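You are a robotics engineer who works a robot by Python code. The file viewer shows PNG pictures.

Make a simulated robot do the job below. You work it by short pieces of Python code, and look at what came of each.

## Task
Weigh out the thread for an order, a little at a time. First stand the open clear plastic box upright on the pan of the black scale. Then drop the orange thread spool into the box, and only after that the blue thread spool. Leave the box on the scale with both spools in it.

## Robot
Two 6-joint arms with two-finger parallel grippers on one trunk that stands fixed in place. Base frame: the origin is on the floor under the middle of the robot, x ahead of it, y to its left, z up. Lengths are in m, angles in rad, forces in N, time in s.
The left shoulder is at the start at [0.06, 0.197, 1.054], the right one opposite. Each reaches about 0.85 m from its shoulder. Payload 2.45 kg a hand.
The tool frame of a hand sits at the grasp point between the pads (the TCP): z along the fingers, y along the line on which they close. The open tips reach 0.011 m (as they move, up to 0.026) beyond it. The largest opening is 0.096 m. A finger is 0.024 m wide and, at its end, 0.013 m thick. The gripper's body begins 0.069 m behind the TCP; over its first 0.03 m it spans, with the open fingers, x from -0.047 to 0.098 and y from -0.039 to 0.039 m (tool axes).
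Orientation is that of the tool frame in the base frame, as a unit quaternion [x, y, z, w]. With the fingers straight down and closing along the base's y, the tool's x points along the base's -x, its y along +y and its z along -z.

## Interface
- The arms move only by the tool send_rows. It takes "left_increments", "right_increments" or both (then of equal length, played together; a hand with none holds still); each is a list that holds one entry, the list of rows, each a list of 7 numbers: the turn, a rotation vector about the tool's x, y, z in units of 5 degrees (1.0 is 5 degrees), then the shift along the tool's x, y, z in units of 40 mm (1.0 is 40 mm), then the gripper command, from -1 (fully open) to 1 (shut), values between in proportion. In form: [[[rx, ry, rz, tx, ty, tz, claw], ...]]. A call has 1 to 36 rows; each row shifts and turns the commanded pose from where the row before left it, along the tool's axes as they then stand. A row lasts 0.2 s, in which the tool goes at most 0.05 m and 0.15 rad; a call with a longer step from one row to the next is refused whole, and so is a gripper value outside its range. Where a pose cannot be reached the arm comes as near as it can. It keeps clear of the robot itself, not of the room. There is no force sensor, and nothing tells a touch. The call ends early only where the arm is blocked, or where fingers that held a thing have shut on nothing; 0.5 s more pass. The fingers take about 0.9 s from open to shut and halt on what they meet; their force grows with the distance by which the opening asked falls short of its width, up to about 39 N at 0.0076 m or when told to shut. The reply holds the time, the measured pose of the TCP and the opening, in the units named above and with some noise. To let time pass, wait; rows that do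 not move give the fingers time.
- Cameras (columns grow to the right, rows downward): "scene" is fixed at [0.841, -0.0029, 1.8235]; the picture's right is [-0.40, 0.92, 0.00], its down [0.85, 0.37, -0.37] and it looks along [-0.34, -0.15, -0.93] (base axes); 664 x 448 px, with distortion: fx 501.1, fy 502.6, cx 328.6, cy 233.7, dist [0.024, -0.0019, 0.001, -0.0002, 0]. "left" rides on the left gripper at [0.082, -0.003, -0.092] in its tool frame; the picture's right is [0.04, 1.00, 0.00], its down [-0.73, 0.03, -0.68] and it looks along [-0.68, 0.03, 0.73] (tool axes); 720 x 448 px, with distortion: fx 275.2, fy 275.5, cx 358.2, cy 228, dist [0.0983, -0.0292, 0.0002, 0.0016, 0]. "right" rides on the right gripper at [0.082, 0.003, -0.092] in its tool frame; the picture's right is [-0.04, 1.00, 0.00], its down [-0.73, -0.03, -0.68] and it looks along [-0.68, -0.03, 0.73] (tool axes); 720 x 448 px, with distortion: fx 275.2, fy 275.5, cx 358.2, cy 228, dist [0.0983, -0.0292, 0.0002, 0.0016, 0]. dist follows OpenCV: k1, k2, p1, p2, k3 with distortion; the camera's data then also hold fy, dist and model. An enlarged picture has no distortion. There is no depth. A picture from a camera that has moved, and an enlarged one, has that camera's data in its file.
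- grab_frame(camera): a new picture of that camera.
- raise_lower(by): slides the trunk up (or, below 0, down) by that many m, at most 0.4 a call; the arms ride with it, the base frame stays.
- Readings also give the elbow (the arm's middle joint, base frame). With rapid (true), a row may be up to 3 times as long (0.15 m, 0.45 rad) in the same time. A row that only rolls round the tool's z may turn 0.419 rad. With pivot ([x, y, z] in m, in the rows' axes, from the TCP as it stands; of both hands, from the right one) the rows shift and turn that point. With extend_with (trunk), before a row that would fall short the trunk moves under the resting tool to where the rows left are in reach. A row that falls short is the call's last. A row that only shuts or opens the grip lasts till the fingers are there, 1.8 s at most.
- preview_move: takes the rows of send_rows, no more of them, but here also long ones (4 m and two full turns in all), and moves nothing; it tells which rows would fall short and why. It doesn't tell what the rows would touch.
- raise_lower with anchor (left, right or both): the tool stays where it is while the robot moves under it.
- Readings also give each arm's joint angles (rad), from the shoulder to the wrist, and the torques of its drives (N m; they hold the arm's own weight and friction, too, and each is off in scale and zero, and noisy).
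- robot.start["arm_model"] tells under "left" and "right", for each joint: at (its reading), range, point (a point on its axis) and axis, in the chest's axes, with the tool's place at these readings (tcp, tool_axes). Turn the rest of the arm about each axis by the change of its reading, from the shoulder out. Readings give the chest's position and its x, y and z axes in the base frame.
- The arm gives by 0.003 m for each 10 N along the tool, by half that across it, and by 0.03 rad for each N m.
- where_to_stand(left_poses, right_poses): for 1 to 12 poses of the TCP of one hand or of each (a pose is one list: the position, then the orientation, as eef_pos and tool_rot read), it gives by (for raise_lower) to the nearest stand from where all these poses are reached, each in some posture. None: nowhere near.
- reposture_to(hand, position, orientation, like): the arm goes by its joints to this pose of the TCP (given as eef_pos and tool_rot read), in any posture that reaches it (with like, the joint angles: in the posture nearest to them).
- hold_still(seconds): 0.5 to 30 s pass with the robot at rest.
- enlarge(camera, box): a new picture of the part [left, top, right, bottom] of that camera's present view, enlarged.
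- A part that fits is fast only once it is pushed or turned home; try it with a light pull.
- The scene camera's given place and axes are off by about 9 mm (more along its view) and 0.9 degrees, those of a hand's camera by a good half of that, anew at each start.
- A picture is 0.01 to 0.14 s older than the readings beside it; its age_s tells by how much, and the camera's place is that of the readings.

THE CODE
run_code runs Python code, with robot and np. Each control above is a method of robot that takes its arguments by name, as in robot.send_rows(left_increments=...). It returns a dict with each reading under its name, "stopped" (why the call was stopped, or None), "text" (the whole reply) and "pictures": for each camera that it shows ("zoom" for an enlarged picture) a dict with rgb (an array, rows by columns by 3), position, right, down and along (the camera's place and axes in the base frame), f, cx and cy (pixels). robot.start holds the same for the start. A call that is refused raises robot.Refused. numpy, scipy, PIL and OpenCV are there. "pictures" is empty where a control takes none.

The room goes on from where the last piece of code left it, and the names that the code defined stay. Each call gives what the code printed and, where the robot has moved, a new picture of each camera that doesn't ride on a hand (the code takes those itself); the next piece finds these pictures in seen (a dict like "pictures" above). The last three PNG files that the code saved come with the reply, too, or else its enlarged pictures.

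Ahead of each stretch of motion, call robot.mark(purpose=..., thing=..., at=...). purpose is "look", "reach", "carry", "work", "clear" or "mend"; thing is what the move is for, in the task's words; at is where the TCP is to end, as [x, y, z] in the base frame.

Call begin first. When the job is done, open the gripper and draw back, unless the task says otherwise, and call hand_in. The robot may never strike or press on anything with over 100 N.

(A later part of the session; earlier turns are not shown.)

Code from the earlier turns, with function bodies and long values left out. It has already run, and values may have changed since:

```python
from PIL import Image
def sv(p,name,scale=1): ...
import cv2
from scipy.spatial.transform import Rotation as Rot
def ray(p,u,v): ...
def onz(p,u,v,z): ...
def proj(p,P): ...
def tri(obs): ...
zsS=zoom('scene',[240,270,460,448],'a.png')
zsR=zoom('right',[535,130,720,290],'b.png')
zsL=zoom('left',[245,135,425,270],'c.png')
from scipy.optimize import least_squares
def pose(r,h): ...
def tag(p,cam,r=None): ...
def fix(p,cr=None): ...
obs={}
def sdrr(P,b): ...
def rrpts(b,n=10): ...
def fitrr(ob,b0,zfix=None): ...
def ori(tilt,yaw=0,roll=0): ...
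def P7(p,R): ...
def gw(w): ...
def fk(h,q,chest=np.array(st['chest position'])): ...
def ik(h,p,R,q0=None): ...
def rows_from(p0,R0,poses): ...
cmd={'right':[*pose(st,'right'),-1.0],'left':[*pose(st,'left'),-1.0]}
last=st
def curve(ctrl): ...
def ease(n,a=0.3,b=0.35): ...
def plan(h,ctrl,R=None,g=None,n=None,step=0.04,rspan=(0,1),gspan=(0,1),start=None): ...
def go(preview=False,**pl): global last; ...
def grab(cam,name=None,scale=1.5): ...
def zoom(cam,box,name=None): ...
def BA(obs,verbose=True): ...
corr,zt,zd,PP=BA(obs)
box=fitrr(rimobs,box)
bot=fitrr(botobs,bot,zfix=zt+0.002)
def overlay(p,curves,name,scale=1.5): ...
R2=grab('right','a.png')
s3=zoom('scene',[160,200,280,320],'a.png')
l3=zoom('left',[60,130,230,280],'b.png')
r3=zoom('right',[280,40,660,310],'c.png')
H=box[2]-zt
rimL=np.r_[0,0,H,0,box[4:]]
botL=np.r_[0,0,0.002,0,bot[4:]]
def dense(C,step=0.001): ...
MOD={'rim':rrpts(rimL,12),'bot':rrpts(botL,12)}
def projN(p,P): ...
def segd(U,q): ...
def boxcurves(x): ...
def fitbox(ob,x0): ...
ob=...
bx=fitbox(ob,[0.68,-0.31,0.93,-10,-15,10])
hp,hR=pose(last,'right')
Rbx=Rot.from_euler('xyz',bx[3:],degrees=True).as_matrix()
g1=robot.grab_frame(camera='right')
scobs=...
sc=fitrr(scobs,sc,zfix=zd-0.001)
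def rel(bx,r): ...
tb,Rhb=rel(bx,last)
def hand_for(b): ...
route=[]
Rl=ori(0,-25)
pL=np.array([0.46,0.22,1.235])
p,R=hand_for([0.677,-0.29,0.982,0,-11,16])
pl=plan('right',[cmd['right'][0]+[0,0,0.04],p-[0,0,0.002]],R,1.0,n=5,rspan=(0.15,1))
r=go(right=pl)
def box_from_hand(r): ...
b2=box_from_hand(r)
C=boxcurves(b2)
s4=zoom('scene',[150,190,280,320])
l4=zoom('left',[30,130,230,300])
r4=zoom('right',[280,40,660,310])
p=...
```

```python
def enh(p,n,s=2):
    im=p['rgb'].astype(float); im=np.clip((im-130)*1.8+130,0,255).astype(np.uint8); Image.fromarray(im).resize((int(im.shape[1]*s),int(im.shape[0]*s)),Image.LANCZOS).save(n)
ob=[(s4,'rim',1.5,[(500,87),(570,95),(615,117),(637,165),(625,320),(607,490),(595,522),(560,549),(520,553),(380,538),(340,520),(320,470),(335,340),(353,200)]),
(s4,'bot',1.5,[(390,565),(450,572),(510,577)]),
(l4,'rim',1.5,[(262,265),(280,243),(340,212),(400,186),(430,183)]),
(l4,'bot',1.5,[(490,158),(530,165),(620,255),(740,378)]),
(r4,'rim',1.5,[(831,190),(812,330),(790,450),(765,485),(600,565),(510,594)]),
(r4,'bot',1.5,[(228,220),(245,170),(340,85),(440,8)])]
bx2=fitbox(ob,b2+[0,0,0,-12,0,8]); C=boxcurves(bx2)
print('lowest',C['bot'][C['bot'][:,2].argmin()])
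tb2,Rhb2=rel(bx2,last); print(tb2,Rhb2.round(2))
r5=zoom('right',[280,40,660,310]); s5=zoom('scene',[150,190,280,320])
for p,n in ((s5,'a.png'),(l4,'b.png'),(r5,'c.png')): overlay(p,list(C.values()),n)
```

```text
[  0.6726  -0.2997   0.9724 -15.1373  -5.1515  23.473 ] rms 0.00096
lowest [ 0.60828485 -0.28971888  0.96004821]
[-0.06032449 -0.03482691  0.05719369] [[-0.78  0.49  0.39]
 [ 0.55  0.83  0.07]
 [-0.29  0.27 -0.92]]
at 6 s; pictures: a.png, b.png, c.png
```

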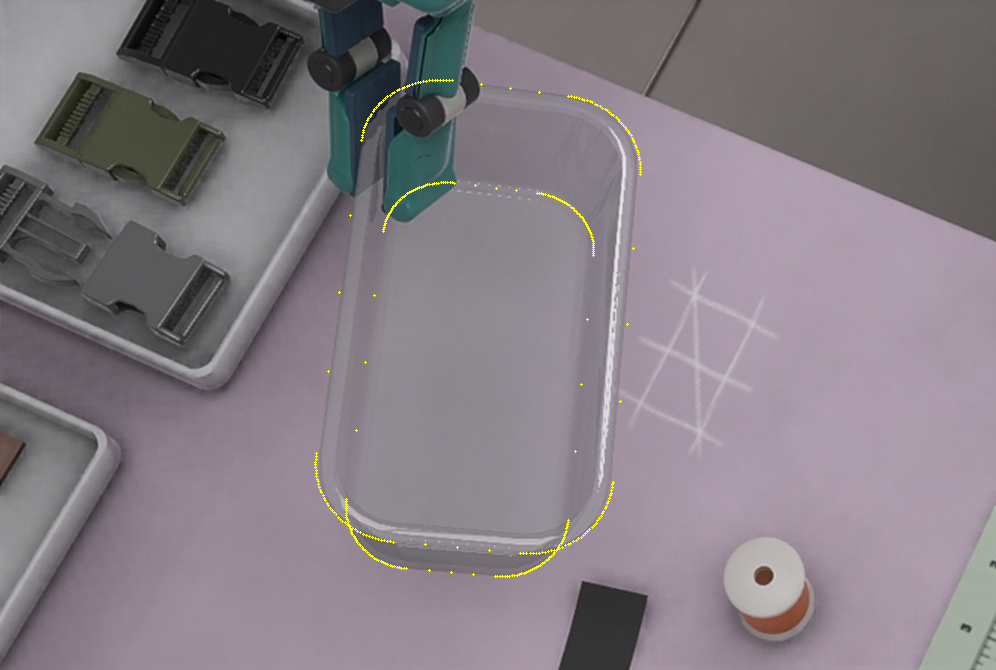

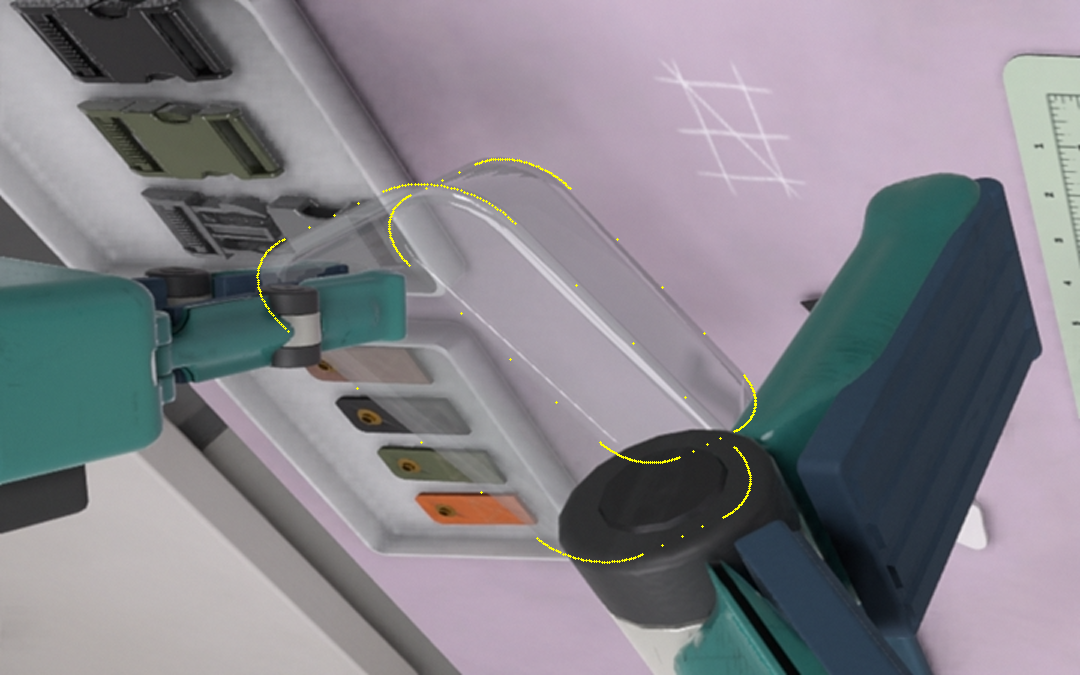

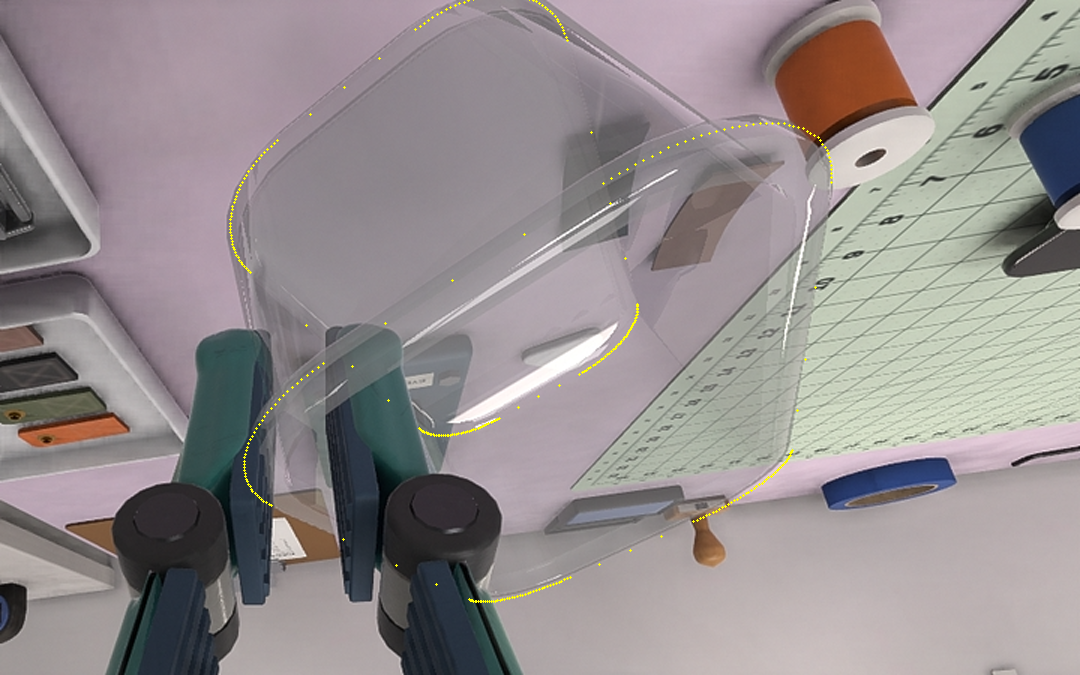

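```python
tb,Rhb=tb2,Rhb2
def sync():
    for h in cmd: cmd[h][0],cmd[h][1]=pose(last,h)
sync()
pe,Re=hand_for([0.738,0.046,0.945,0,0,1]); pf,_=hand_for([0.741,0.047,zd,0,0,1]); print(pe,pf,ik('right',pe,Re),ik('right',pf,Re))
pl=plan('right',[[0.625,-0.31,1.052],[0.655,-0.12,1.052],[pe[0]-0.004,pe[1]-0.004,1.045],pe],Re,1.0,n=15,rspan=(0,0.8))
ll=plan('left',[pL],Rl,-1.0,n=10); ll+=[ll[-1]]*5
for p,R,g in pl:
    Rb_=R@Rhb.T; B=MOD['bot']@Rb_.T+p-Rb_@tb; print(p.round(3),'bottom min z',B[:,2].min().round(3),'y',B[:,1].min().round(3),B[:,1].max().round(3))
go(preview=True,right=pl,left=ll)
```

```text
[0.67829252 0.01012559 1.00219369] [0.68129252 0.01112559 0.9784603 ] (array([-0.4098093 ,  1.00514833,  0.        ,  0.94381863, -0.48007346,
        0.96669116,  1.125842  ]), np.float64(8.207601179142865e-11)) (array([-0.39636293,  1.03281188,  0.        ,  0.96771337, -0.49500556,
        0.91534914,  1.14220986]), np.float64(2.925142022581301e-11))
[ 0.62  -0.338  1.034] bottom min z 0.963 y -0.348 -0.241
[ 0.623 -0.323  1.04 ] bottom min z 0.97 y -0.332 -0.226
[ 0.627 -0.298  1.046] bottom min z 0.977 y -0.307 -0.204
[ 0.632 -0.267  1.05 ] bottom min z 0.983 y -0.276 -0.175
[ 0.637 -0.235  1.052] bottom min z 0.986 y -0.242 -0.145
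[ 0.642 -0.201  1.052] bottom min z 0.988 y -0.208 -0.115
[ 0.647 -0.168  1.052] bottom min z 0.99 y -0.174 -0.084
[ 0.653 -0.135  1.051] bottom min z 0.991 y -0.139 -0.054
[ 0.658 -0.102  1.05 ] bottom min z 0.992 y -0.105 -0.024
[ 0.663 -0.069  1.049] bottom min z 0.992 y -0.071 0.006
[ 0.668 -0.037  1.046] bottom min z 0.991 y -0.038 0.036
[ 0.673 -0.011  1.036] bottom min z 0.981 y -0.012 0.063
[0.676 0.005 1.02 ] bottom min z 0.965 y 0.003 0.078
[0.678 0.009 1.007] bottom min z 0.952 y 0.008 0.083
[0.678 0.01  1.002] bottom min z 0.947 y 0.009 0.083
every row is in reach
at 6 s; pictures: scene
```

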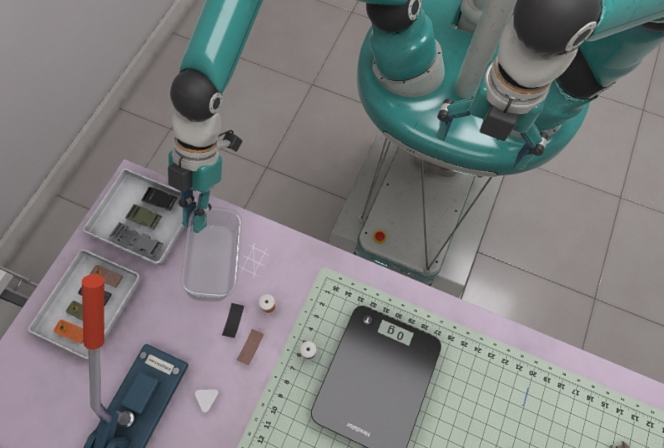

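```python
robot.mark(purpose='carry',thing='clear plastic box',at=[float(v) for v in pf])
r=go(right=pl,left=ll)
b3=box_from_hand(r); print(b3.round(3)); C=boxcurves(b3)
s6=zoom('scene',[290,290,470,448]); l6=zoom('left',[260,130,430,300]); r6=zoom('right',[260,0,660,310])
for p,n in ((s6,'a.png'),(l6,'b.png'),(r6,'c.png')): overlay(p,list(C.values())+[rrpts(sc),[PP['T']]],n)
```

```text
stopped: None t 9.9 chest [0.0011, 0.0005, 1.0521]
right pos [0.6781 0.0101 0.9998] err [-0.0002 -0.     -0.0024] rot err deg [-0.15 -0.13  0.16] w 0.0106 [-0.41, 1.007, 0.0, 0.946, -0.485, 0.962, 1.127] [-5.26, -20.81, 0.52, -5.61, -0.47, -0.9, 0.08]
left pos [0.4608 0.2207 1.2364] err [0.0008 0.0007 0.0014] rot err deg [0.02 0.11 0.4 ] w 0.0961 [-0.286, 0.33, 0.0, 1.065, -0.347, 1.836, -0.222] [-4.62, -8.62, -0.06, -5.32, -0.02, 0.16, 0.01]
[ 0.738  0.046  0.943 -0.156 -0.13   1.159]
at 10 s; pictures: scene, a.png, b.png, c.png
```

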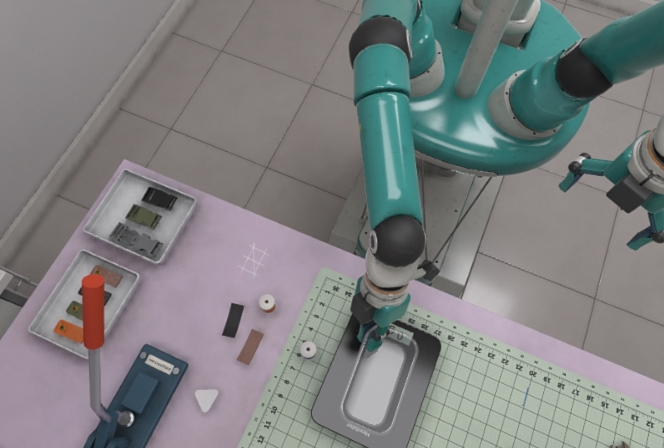

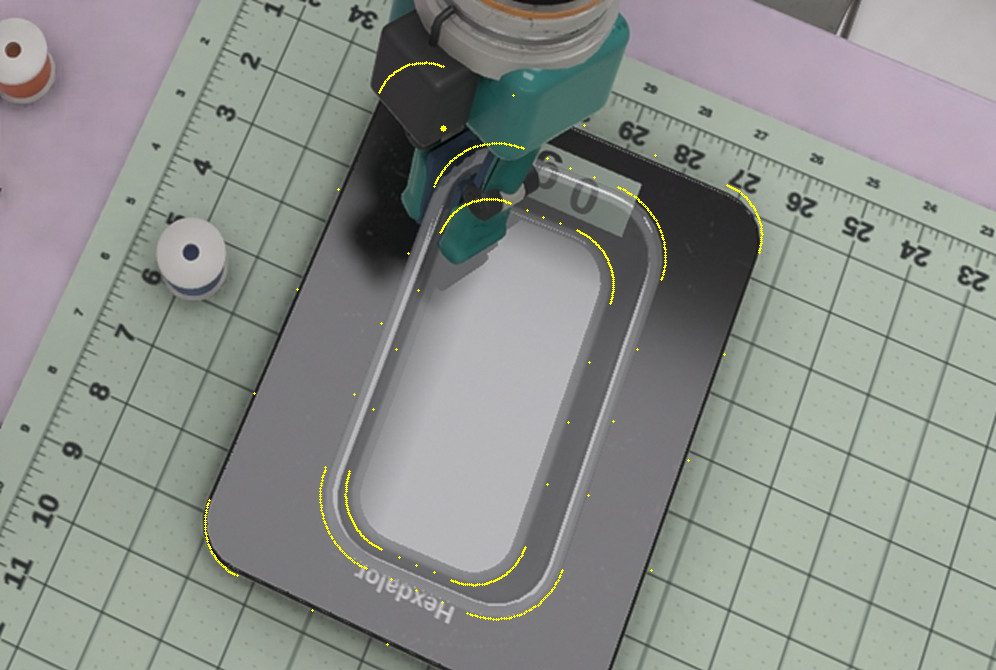

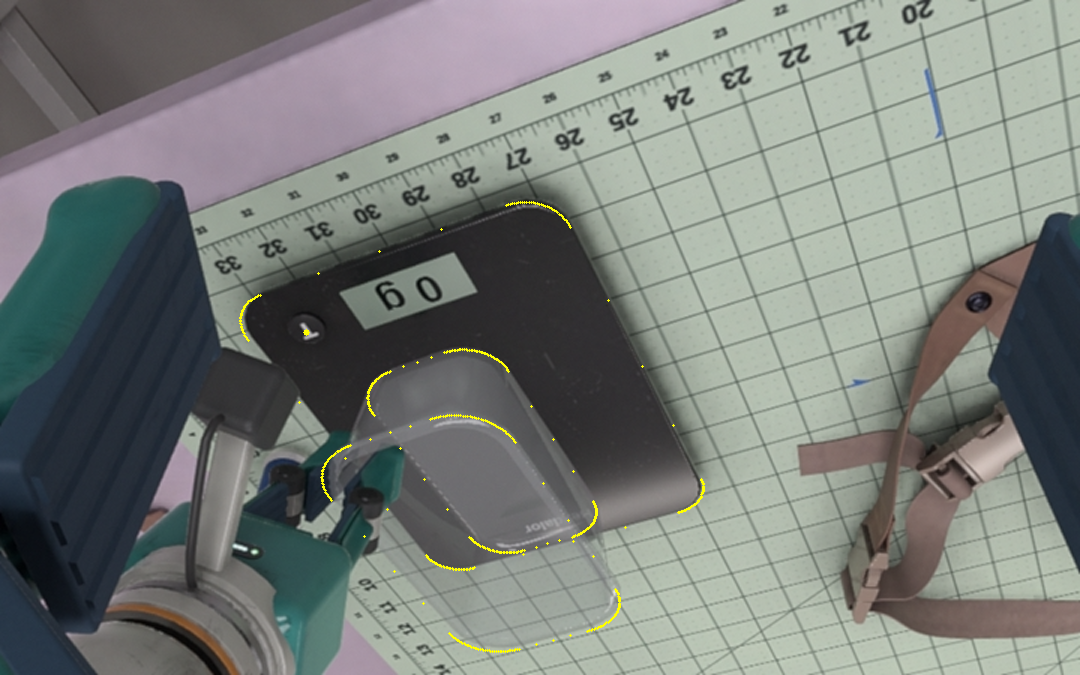

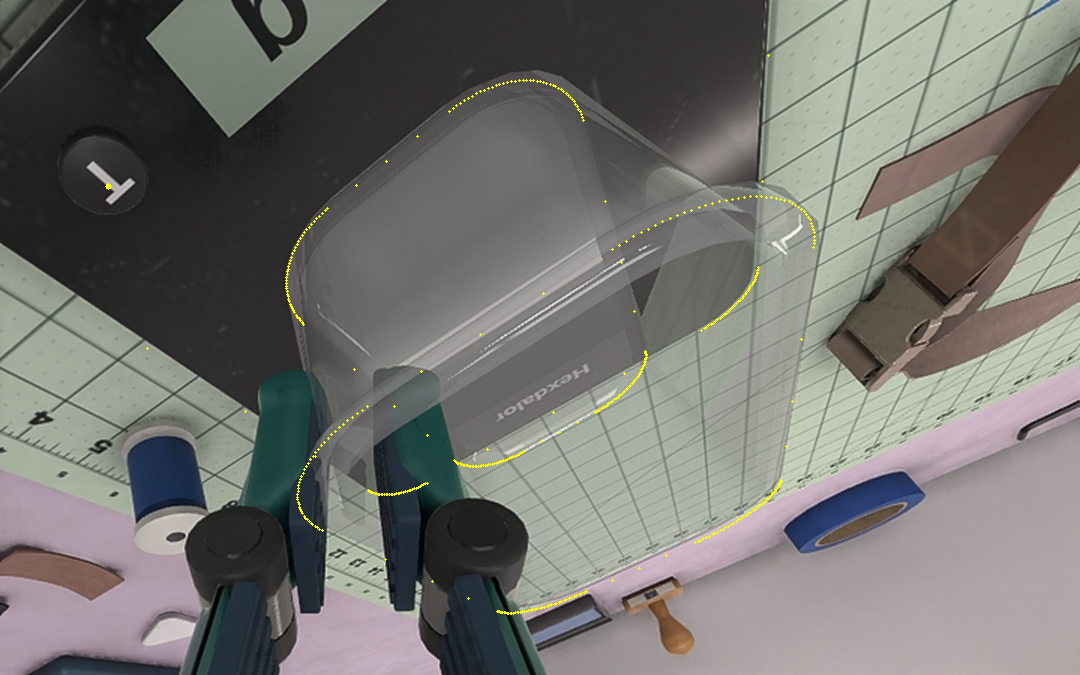

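```python
obs['d_0']+= [(r6,146/1.5,38/1.5),(l6,339/1.5,292/1.5)]
obs['d_3']+= [(r6,228/1.5,137/1.5),(l6,365/1.5,329/1.5)]
obs['d_1']+= [(l6,455/1.5,253/1.5)]; obs['d_2']+= [(l6,477/1.5,292/1.5)]
obs['blue']+= [(r6,175.5/1.5,536.5/1.5)]
corr,zt,zd,PP=BA(obs)
assert abs(zd-0.9213)<0.004
sync()
pf,Rf=hand_for([0.740,0.047,zd+0.0005,0,0,1])
robot.mark(purpose='carry',thing='clear plastic box',at=[float(v) for v in pf])
r=go(right=plan('right',[pf],Rf,1.0,n=4))
b4=box_from_hand(r); print(b4.round(4)); C=boxcurves(b4)
l7=zoom('left',[260,150,400,290]); r7=zoom('right',[260,0,660,310])
for p,n in ((l7,'b.png'),(r7,'c.png')): overlay(p,list(C.values()),n)
```

```text
cost 17.08241113765432 147 zt 0.9024305490170254 0.0011298046150301723 zd 0.920359737944504 k [ 0.0138  0.0133 -0.0258 -0.0406] [ 0.5 -0.   1.3 -0.3  0.1 -0.1 -0.1 -0.  -0.9 -0.2 -1.4  0.5]
scene [ 0.002   0.0023  0.0015  0.0086 -0.0048  0.006 ]
left [ 0.0012 -0.0038 -0.0018  0.0015  0.0008 -0.0026]
right [-0.0014 -0.0026  0.0031  0.0061  0.0104  0.0075]
t_A [ 0.5956 -0.2635  0.9024] [0.0011 0.0008 0.0012]
t_B [ 0.5975 -0.2381  0.9024] [0.001  0.0007 0.0012]
t_C [ 0.642  -0.2626  0.9025] [0.0011 0.0006 0.0011]
t_D [ 0.6435 -0.2376  0.9026] [0.0011 0.0007 0.0011]
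m_corner [ 0.594  -0.1077  0.9031] [0.001  0.0009 0.0015]
T [ 0.6428 -0.0064  0.9232] [0.001  0.0008 0.0015]
d_0 [0.631  0.0189 0.9203] [0.0008 0.0006 0.0014]
d_1 [0.6306 0.0789 0.9204] [0.001  0.0009 0.0014]
d_2 [0.6548 0.0796 0.9204] [0.0009 0.0008 0.0014]
d_3 [0.6551 0.0188 0.9204] [0.0008 0.0006 0.0014]
blue [ 0.7358 -0.0805  0.9464] [0.0008 0.0007 0.0011]
e_or [ 0.8744 -0.5064  0.9109] [0.0016 0.0012 0.002 ]
e_gr [ 0.8359 -0.505   0.9111] [0.0015 0.0012 0.002 ]
e_br [ 0.7604 -0.5045  0.9121] [0.0015 0.0014 0.002 ]
orange [ 0.6896 -0.1831  0.9448] [0.0009 0.0007 0.0011]
stopped: None t 11.1 chest [0.0009, 0.0004, 1.0521]
right pos [0.6824 0.011  0.9796] err [ 0.0021 -0.0001  0.0015] rot err deg [ 0.12 -0.46  0.17] w 0.0106 [-0.398, 1.023, 0.0, 0.984, -0.503, 0.902, 1.147] [-4.83, -19.33, 0.48, -5.15, -0.3, -0.41, 0.02]
[ 0.7425  0.0472  0.923   0.1102 -0.4646  1.1692]
at 11 s; pictures: scene, b.png, c.png
```

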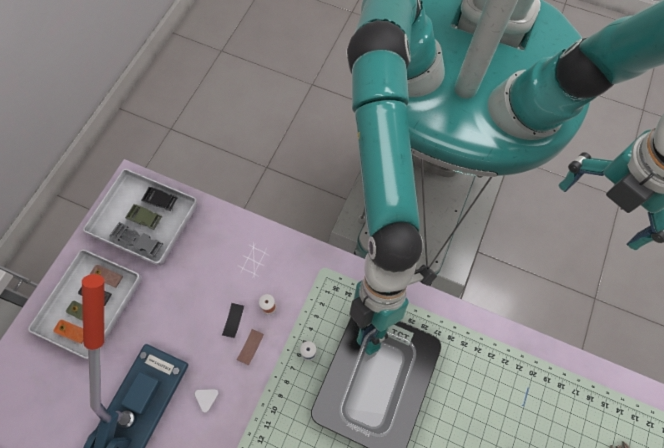

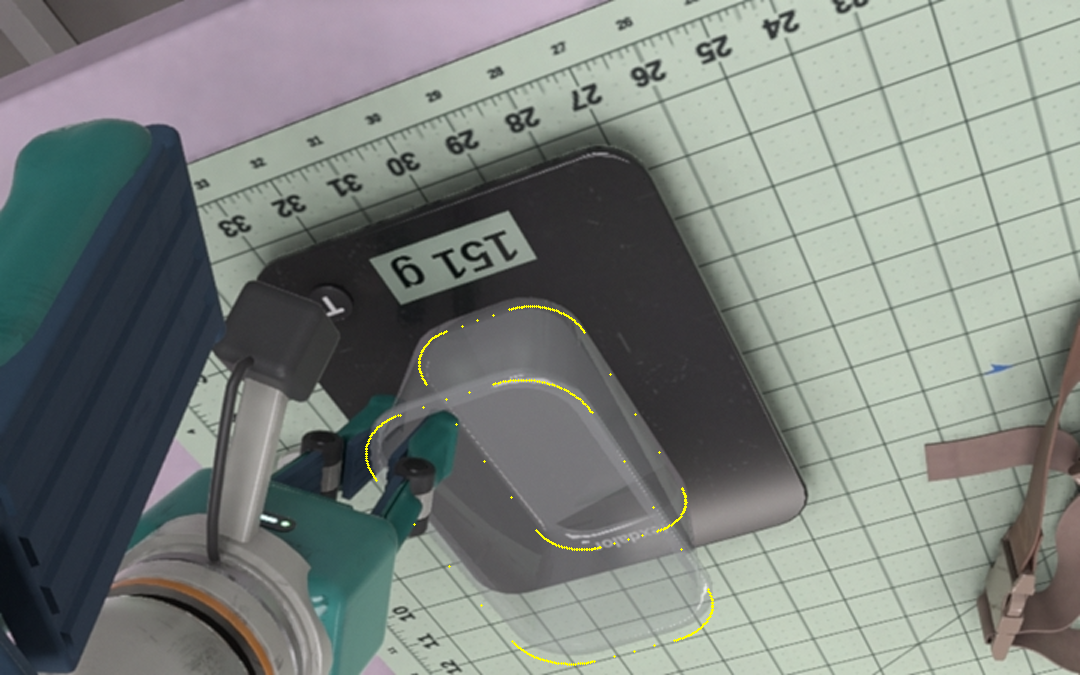

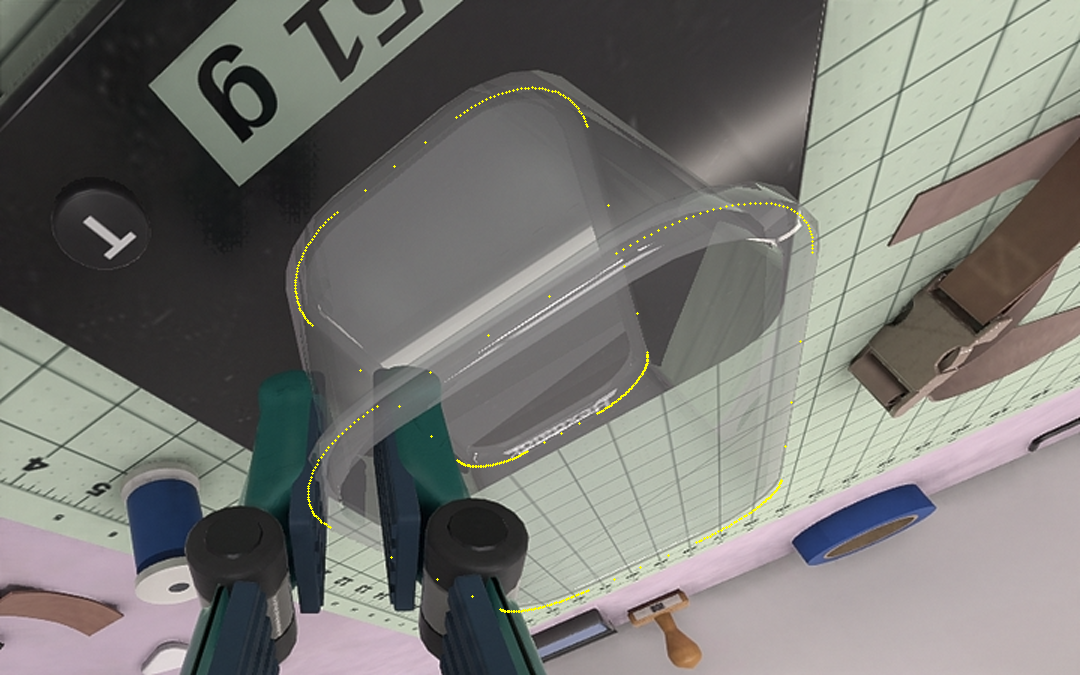

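```python
sync(); p0,Rc=cmd['right'][:2]
up=p0-0.05*Rc[:,2]
robot.mark(purpose='clear',thing='clear plastic box',at=[float(v) for v in up])
r=go(right=[(p0,Rc,gw(0.034))])
l8=zoom('left',[260,150,400,290],'a.png')
assert r['right_grip_width']>0.028
Rs=ori(37)
def spool_tcp(top,R): return np.array(top)-[0,0,0.0065]-0.012*R[:,2]
po=spool_tcp(PP['orange'],Rs); print(po)
sync()
robot.mark(purpose='reach',thing='orange thread spool',at=[float(v) for v in po])
pre=po+[-0.022,0,0.048]
pl=plan('right',[p0-0.075*Rc[:,2],[0.648,-0.17,1.045],pre],Rs,gw(0.056),rspan=(0.18,0.95),gspan=(0.25,0.8))
for p,R,g in pl: print(p.round(3),round(g,2))
r=go(right=pl)
R3=grab('right','b.png'); s8=zoom('scene',[290,290,470,448],'c.png'); l8=zoom('left',[260,150,400,290],'a.png')
```

```text
stopped: None t 11.9 chest [0.001, 0.0004, 1.0521]
right pos [0.6802 0.0111 0.979 ] err [-0.0022  0.0001 -0.0006] rot err deg [-0.23  0.5  -0.59] w 0.0337 [-0.4, 1.031, 0.0, 0.969, -0.501, 0.92, 1.154] [-4.9, -20.38, 0.32, -5.5, -0.29, -0.55, 0.02]
[ 0.68236653 -0.1830684   0.94784735]
[0.677 0.01  0.987] 0.29
[0.669 0.004 1.008] 0.29
[ 0.659 -0.016  1.031] 0.29
[ 0.653 -0.046  1.044] 0.18
[ 0.65  -0.079  1.047] 0.07
[ 0.65  -0.113  1.044] -0.04
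[ 0.651 -0.145  1.036] -0.14
[ 0.655 -0.17   1.02 ] -0.17
[ 0.659 -0.181  1.003] -0.17
[ 0.66  -0.183  0.996] -0.17
stopped: None t 14.3 chest [0.001, 0.0004, 1.0521]
right pos [ 0.662  -0.1825  0.9957] err [ 0.0016  0.0006 -0.0001] rot err deg [0.22 0.28 0.44] w 0.0547 [-0.113, 0.616, 0.0, 1.602, -0.909, 0.44, 0.738] [-4.74, -15.84, 0.42, -5.41, -0.59, -0.73, 0.08]
at 14 s; pictures: scene, b.png, c.png, a.png
```

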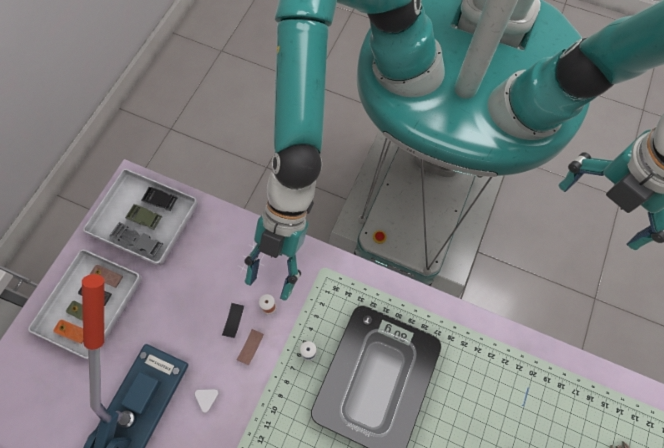

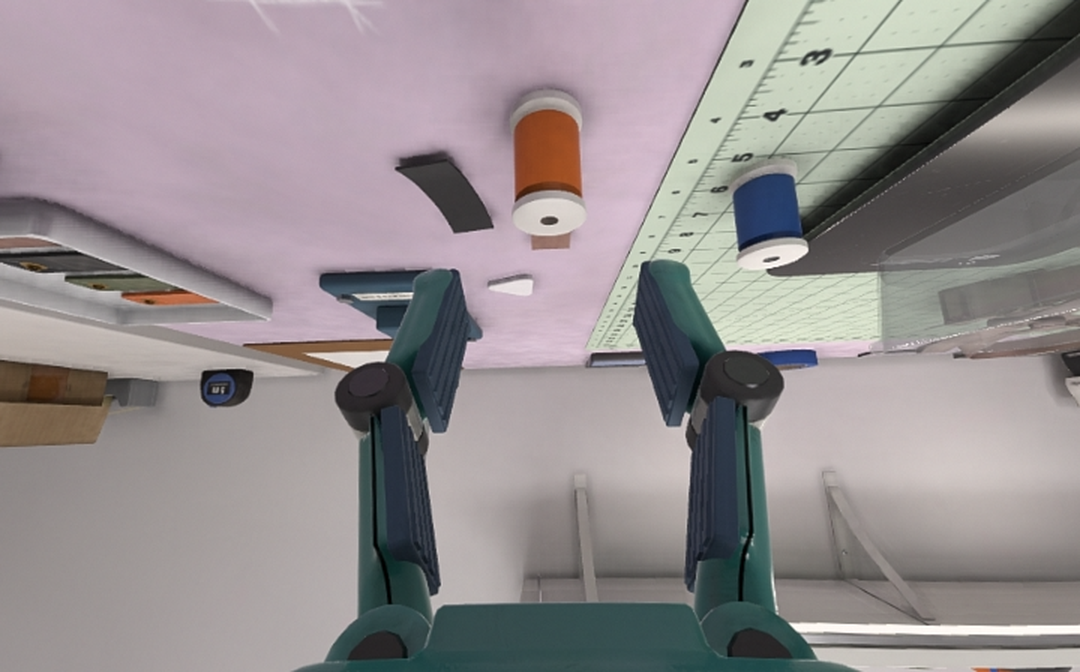

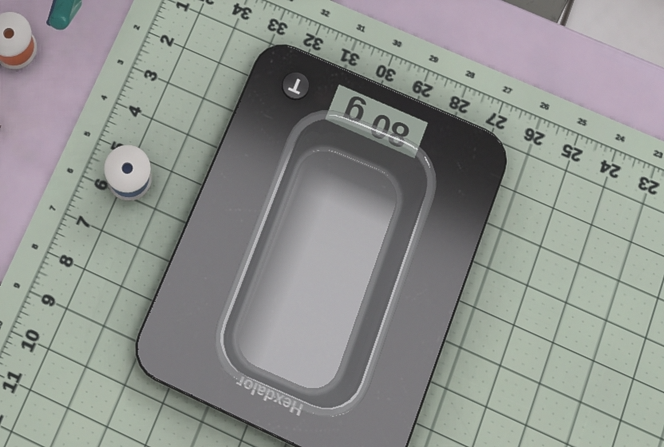

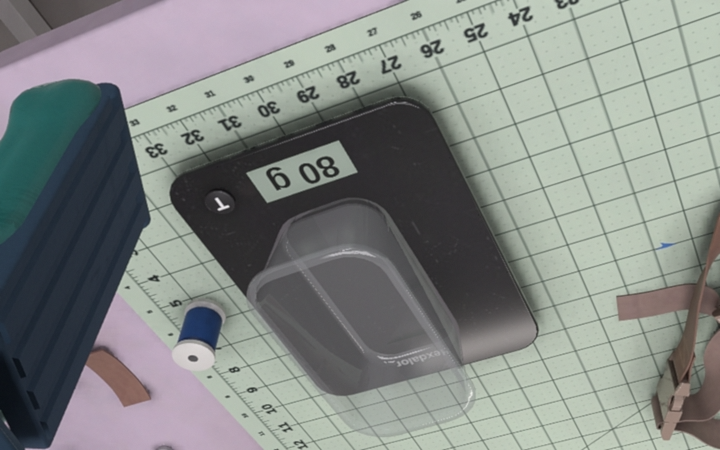

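```python
print(proj(fix(R3),PP['orange'])*1.5,proj(fix(R3),PP['blue'])*1.5)
obs['orange']+=[(R3,549/1.5,220/1.5)]; obs['blue']+=[(R3,771/1.5,259/1.5),(l8,193,357.5)]
corr,zt,zd,PP=BA(obs)
ob=[(s8,[(322,110),(298,121),(283,150),(250,240),(217,328),(216,350),(230,375),(300,411),(335,416),(362,400),(400,295),(435,195),(433,168),(420,150),(360,122)]),(l8,[(246,290),(255,270),(300,253),(345,245),(380,255),(275,340),(325,410),(350,432),(380,437),(440,425),(468,412),(474,398)])]
b5=fitrr(ob,[0.74,0.047,0.98,0.03,0.162,0.09,0.026]); print(np.degrees(b5[3]))
a=onz(fix(R3),512/1.5,216/1.5,PP['orange'][2]-0.001); b=onz(fix(R3),586/1.5,213/1.5,PP['orange'][2]-0.001); print('diam',np.linalg.norm(a-b))
overlay(s8,[rrpts(b5)],'a.png'); overlay(l8,[rrpts(b5)],'b.png')
```

```text
[547.83220013 223.78085568] [769.54579002 261.8342806 ]
cost 20.713440045368955 153 zt 0.9023214920143023 0.0011220325757980982 zd 0.9204073027931838 k [ 0.0138  0.0133 -0.0257 -0.0405] [ 0.6 -0.   1.6 -0.3 -0.  -0.1 -0.1 -0.  -0.7 -0.2 -1.1  0.5]
scene [ 0.0025  0.0034  0.0011  0.0076 -0.004   0.0065]
left [ 0.0018 -0.0043 -0.0018  0.0006  0.0001 -0.0028]
right [-0.0014 -0.0027  0.0031  0.0059  0.0109  0.0073]
t_A [ 0.5954 -0.2636  0.9023] [0.0011 0.0008 0.0012]
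t_B [ 0.5974 -0.2381  0.9023] [0.001  0.0007 0.0012]
t_C [ 0.6419 -0.2627  0.9023] [0.0011 0.0006 0.0011]
t_D [ 0.6435 -0.2376  0.9025] [0.0011 0.0007 0.0011]
m_corner [ 0.5938 -0.1077  0.903 ] [0.0011 0.0008 0.0015]
T [ 0.6427 -0.0064  0.9232] [0.001  0.0008 0.0016]
d_0 [0.6309 0.0189 0.9204] [0.0008 0.0005 0.0014]
d_1 [0.6304 0.0789 0.9204] [0.001  0.0008 0.0014]
d_2 [0.6546 0.0796 0.9204] [0.0009 0.0008 0.0014]
d_3 [0.6549 0.0188 0.9204] [0.0008 0.0006 0.0014]
blue [ 0.7356 -0.0804  0.9461] [0.0008 0.0006 0.0011]
e_or [ 0.8744 -0.5065  0.9105] [0.0015 0.0012 0.002 ]
e_gr [ 0.836  -0.5051  0.9108] [0.0015 0.0012 0.0019]
e_br [ 0.7605 -0.5047  0.9117] [0.0015 0.0014 0.002 ]
orange [ 0.6895 -0.183   0.9442] [0.0009 0.0005 0.0012]
[0.7392 0.0482 0.9792 0.0186 0.1664 0.0903 0.0285] rms 0.00174
1.0633950171950268
diam 0.02711610082087602
at 14 s; pictures: a.png, b.png
```

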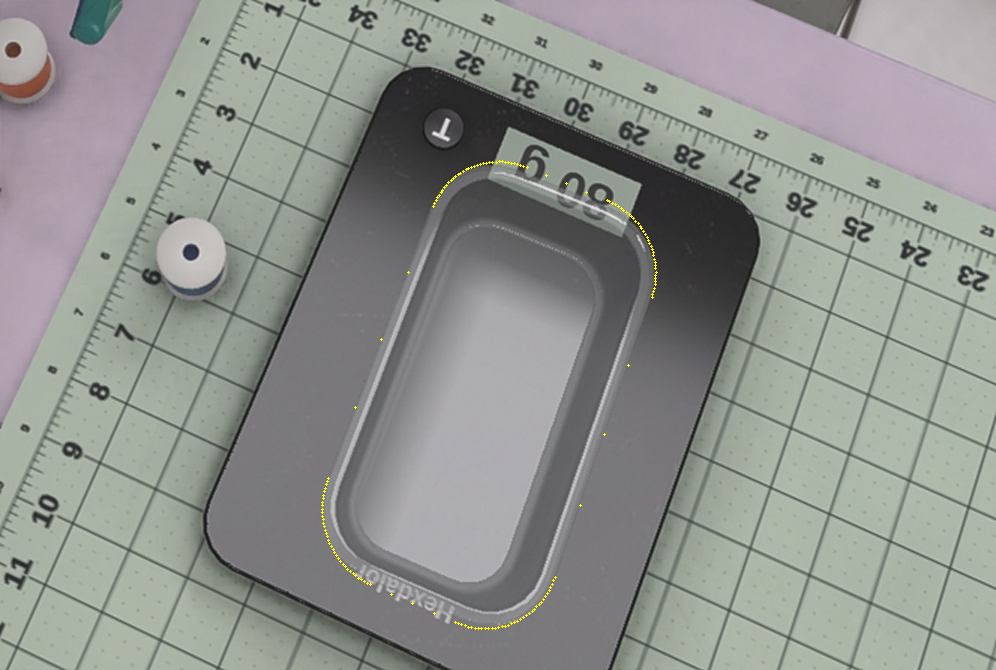

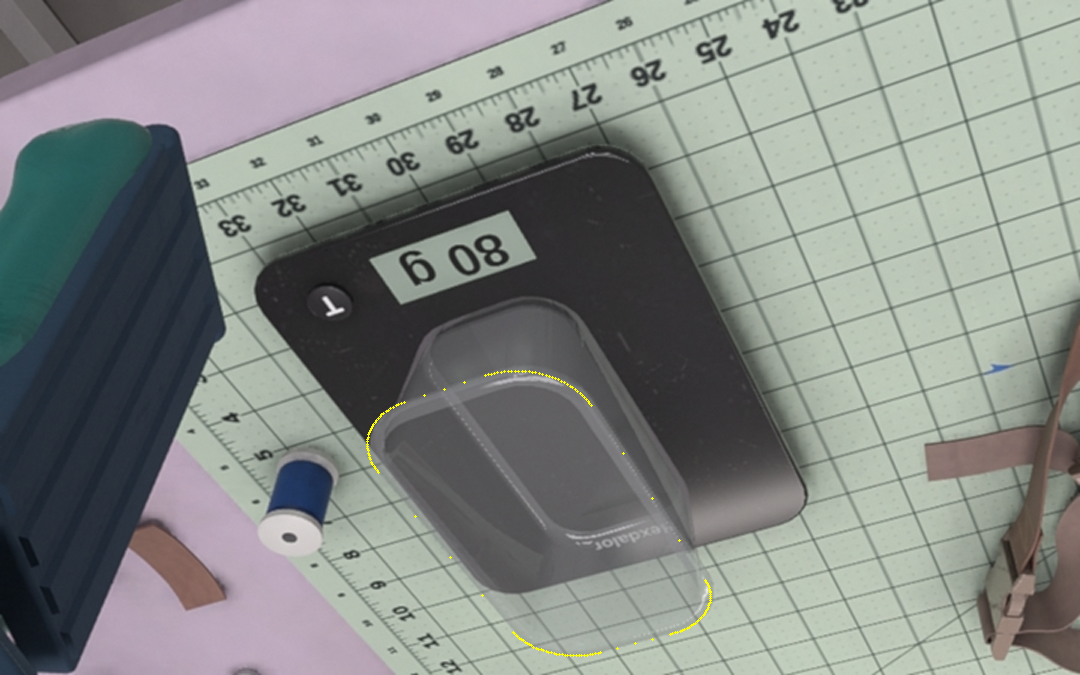

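```python
sync(); po=spool_tcp(PP['orange'],Rs)
robot.mark(purpose='reach',thing='orange thread spool',at=[float(v) for v in po])
pl=plan('right',[po-[0.0005,0,0.001]],Rs,gw(0.044),n=4,gspan=(0.4,1))
pl.append((pl[-1][0],Rs,gw(0.021)))
r=go(right=pl); ro=r
R4=grab('right','a.png'); print(proj(fix(R4),PP['orange'])*1.5); s9=zoom('scene',[225,260,325,335],'b.png')
```

```text
stopped: None t 16.7 chest [0.001, 0.0004, 1.0521]
right pos [ 0.6828 -0.1831  0.9466] err [ 0.001  -0.0001  0.0003] rot err deg [ 0.22 -0.45 -0.29] w 0.0272 [-0.075, 0.738, 0.0, 1.555, -1.072, 0.37, 0.892] [-4.68, -17.75, 0.47, -4.79, -0.58, -0.75, 0.08]
[552.91011914 334.96758176]
at 17 s; pictures: scene, a.png, b.png
```

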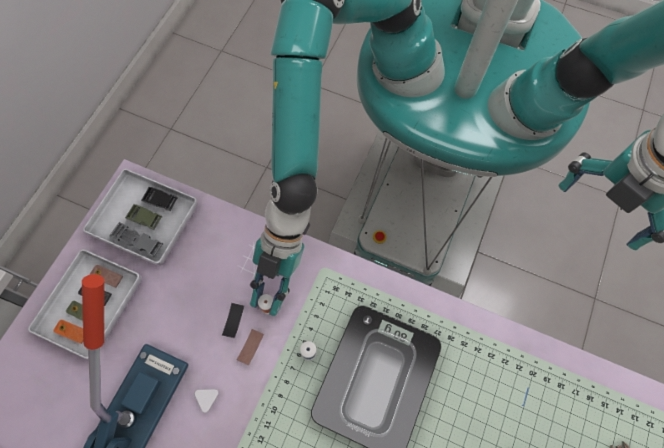

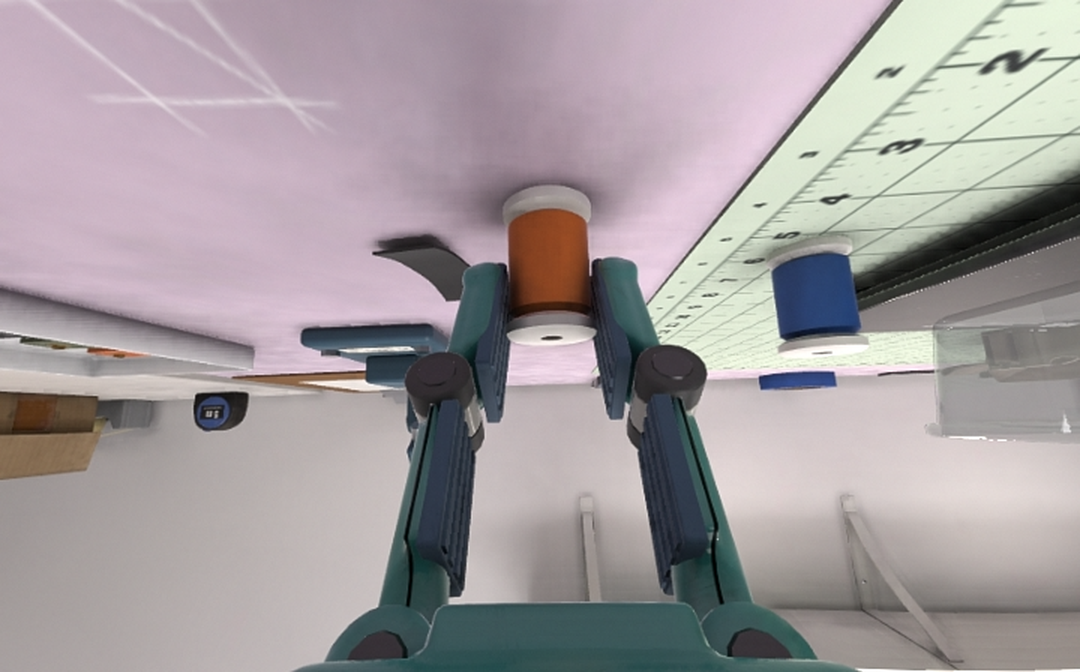

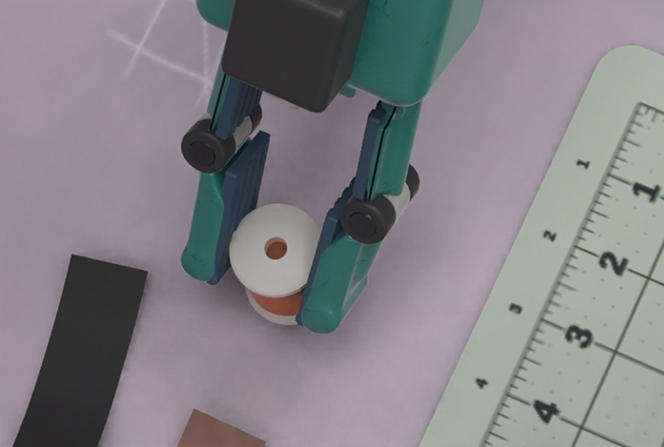

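```python
sync(); p0=cmd['right'][0]
pin=np.array([0.742,0.0483,0.976]); hov=np.array([0.729,0.048,1.018])
pl=plan('right',[p0+[0,0,0.085],[0.703,-0.04,1.052],[0.718,0.047,1.052],hov],Rs,step=0.042)
for p,R,g in pl: print(p.round(3),ik('right',p,R)[0].round(2))
pv=robot.preview_move(right_increments=[rows_from(cmd['right'][0],cmd['right'][1],pl+[(pin,Rs,pl[-1][2])])])['text']; print(pv)
assert 'every row' in pv
robot.mark(purpose='carry',thing='orange thread spool',at=[float(v) for v in pin])
r=go(right=pl)
R5=grab('right'); overlay(R5,[rrpts(b5)],'a.png'); s10=zoom('scene',[290,290,470,448],'b.png'); l10=zoom('left',[260,150,400,300],'c.png')
```

```text
[ 0.683 -0.183  0.957] [-0.08  0.73  0.    1.55 -1.03  0.38  0.85]
[ 0.683 -0.178  0.986] [-0.11  0.69  0.    1.51 -0.91  0.44  0.74]
[ 0.686 -0.159  1.02 ] [-0.17  0.67  0.    1.45 -0.82  0.54  0.67]
[ 0.691 -0.124  1.039] [-0.25  0.71  0.    1.36 -0.79  0.62  0.68]
[ 0.697 -0.083  1.046] [-0.32  0.77  0.    1.27 -0.79  0.69  0.72]
[ 0.703 -0.042  1.05 ] [-0.38  0.85  0.    1.15 -0.77  0.76  0.74]
[ 0.71  -0.002  1.052] [-0.44  0.94  0.    1.   -0.75  0.83  0.74]
[0.718 0.033 1.046] [-0.48  1.06  0.    0.83 -0.73  0.9   0.72]
[0.726 0.047 1.026] [-0.48  1.14  0.    0.74 -0.72  0.91  0.72]
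[0.729 0.048 1.018] [-0.48  1.16  0.    0.72 -0.72  0.91  0.72]
every row is in reach
stopped: None t 19.0 chest [0.0011, 0.0004, 1.0521]
right pos [0.7282 0.0472 1.0152] err [-0.0008 -0.0008 -0.0028] rot err deg [-0.04  0.38  0.11] w 0.0272 [-0.48, 1.157, 0.0, 0.731, -0.721, 0.906, 0.717] [-4.98, -22.49, 0.39, -5.59, -0.89, -0.95, 0.09]
at 19 s; pictures: scene, a.png, b.png, c.png
```

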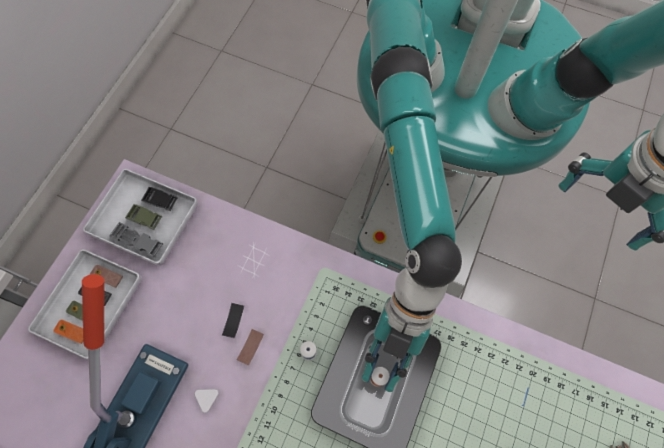

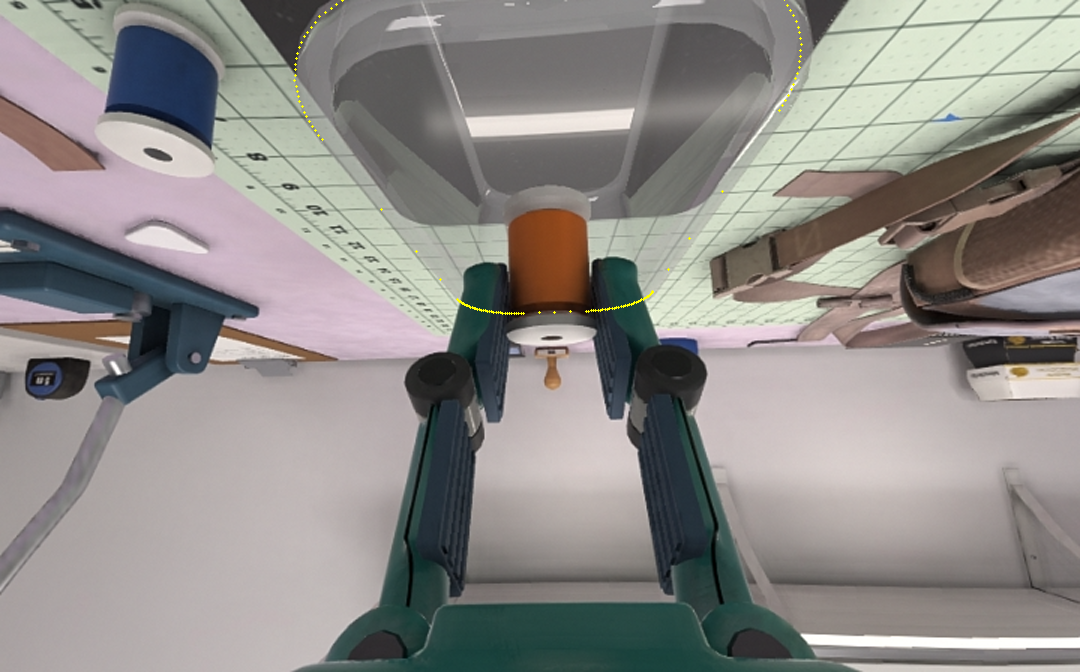

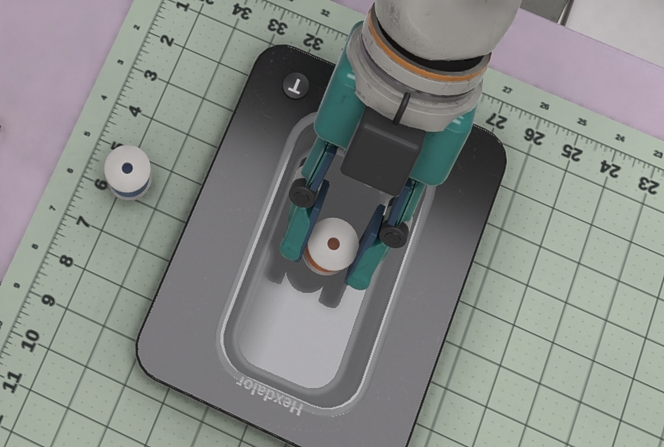

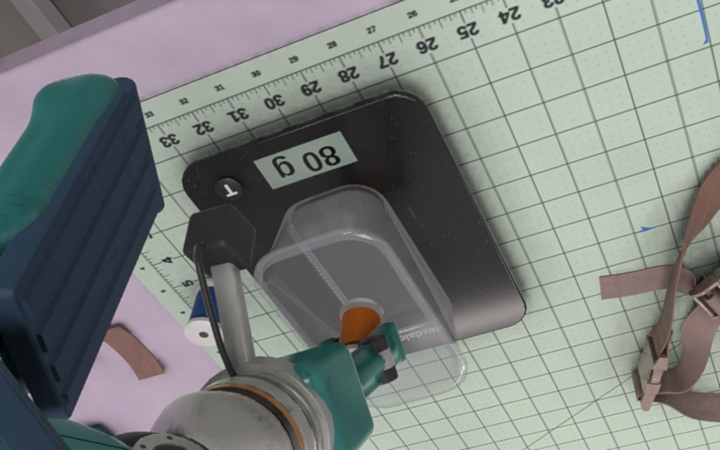

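```python
sync(); pin=np.array([0.742,0.0486,0.9745])
robot.mark(purpose='carry',thing='orange thread spool',at=[float(v) for v in pin])
r=go(right=plan('right',[pin],Rs,n=4))
R6=grab('right'); overlay(R6,[rrpts(b5)],'a.png'); s10=zoom('scene',[320,320,440,430],'b.png'); l10=zoom('left',[260,150,400,300],'c.png')
```

```text
stopped: None t 20.1 chest [0.0012, 0.0005, 1.0521]
right pos [0.7408 0.0495 0.9733] err [-0.0012  0.0009 -0.0012] rot err deg [-0.29 -0.2   0.14] w 0.0272 [-0.452, 1.241, 0.0, 0.691, -0.752, 0.85, 0.737] [-5.12, -23.15, 0.42, -5.28, -0.92, -0.99, 0.11]
at 20 s; pictures: scene, a.png, b.png, c.png
```

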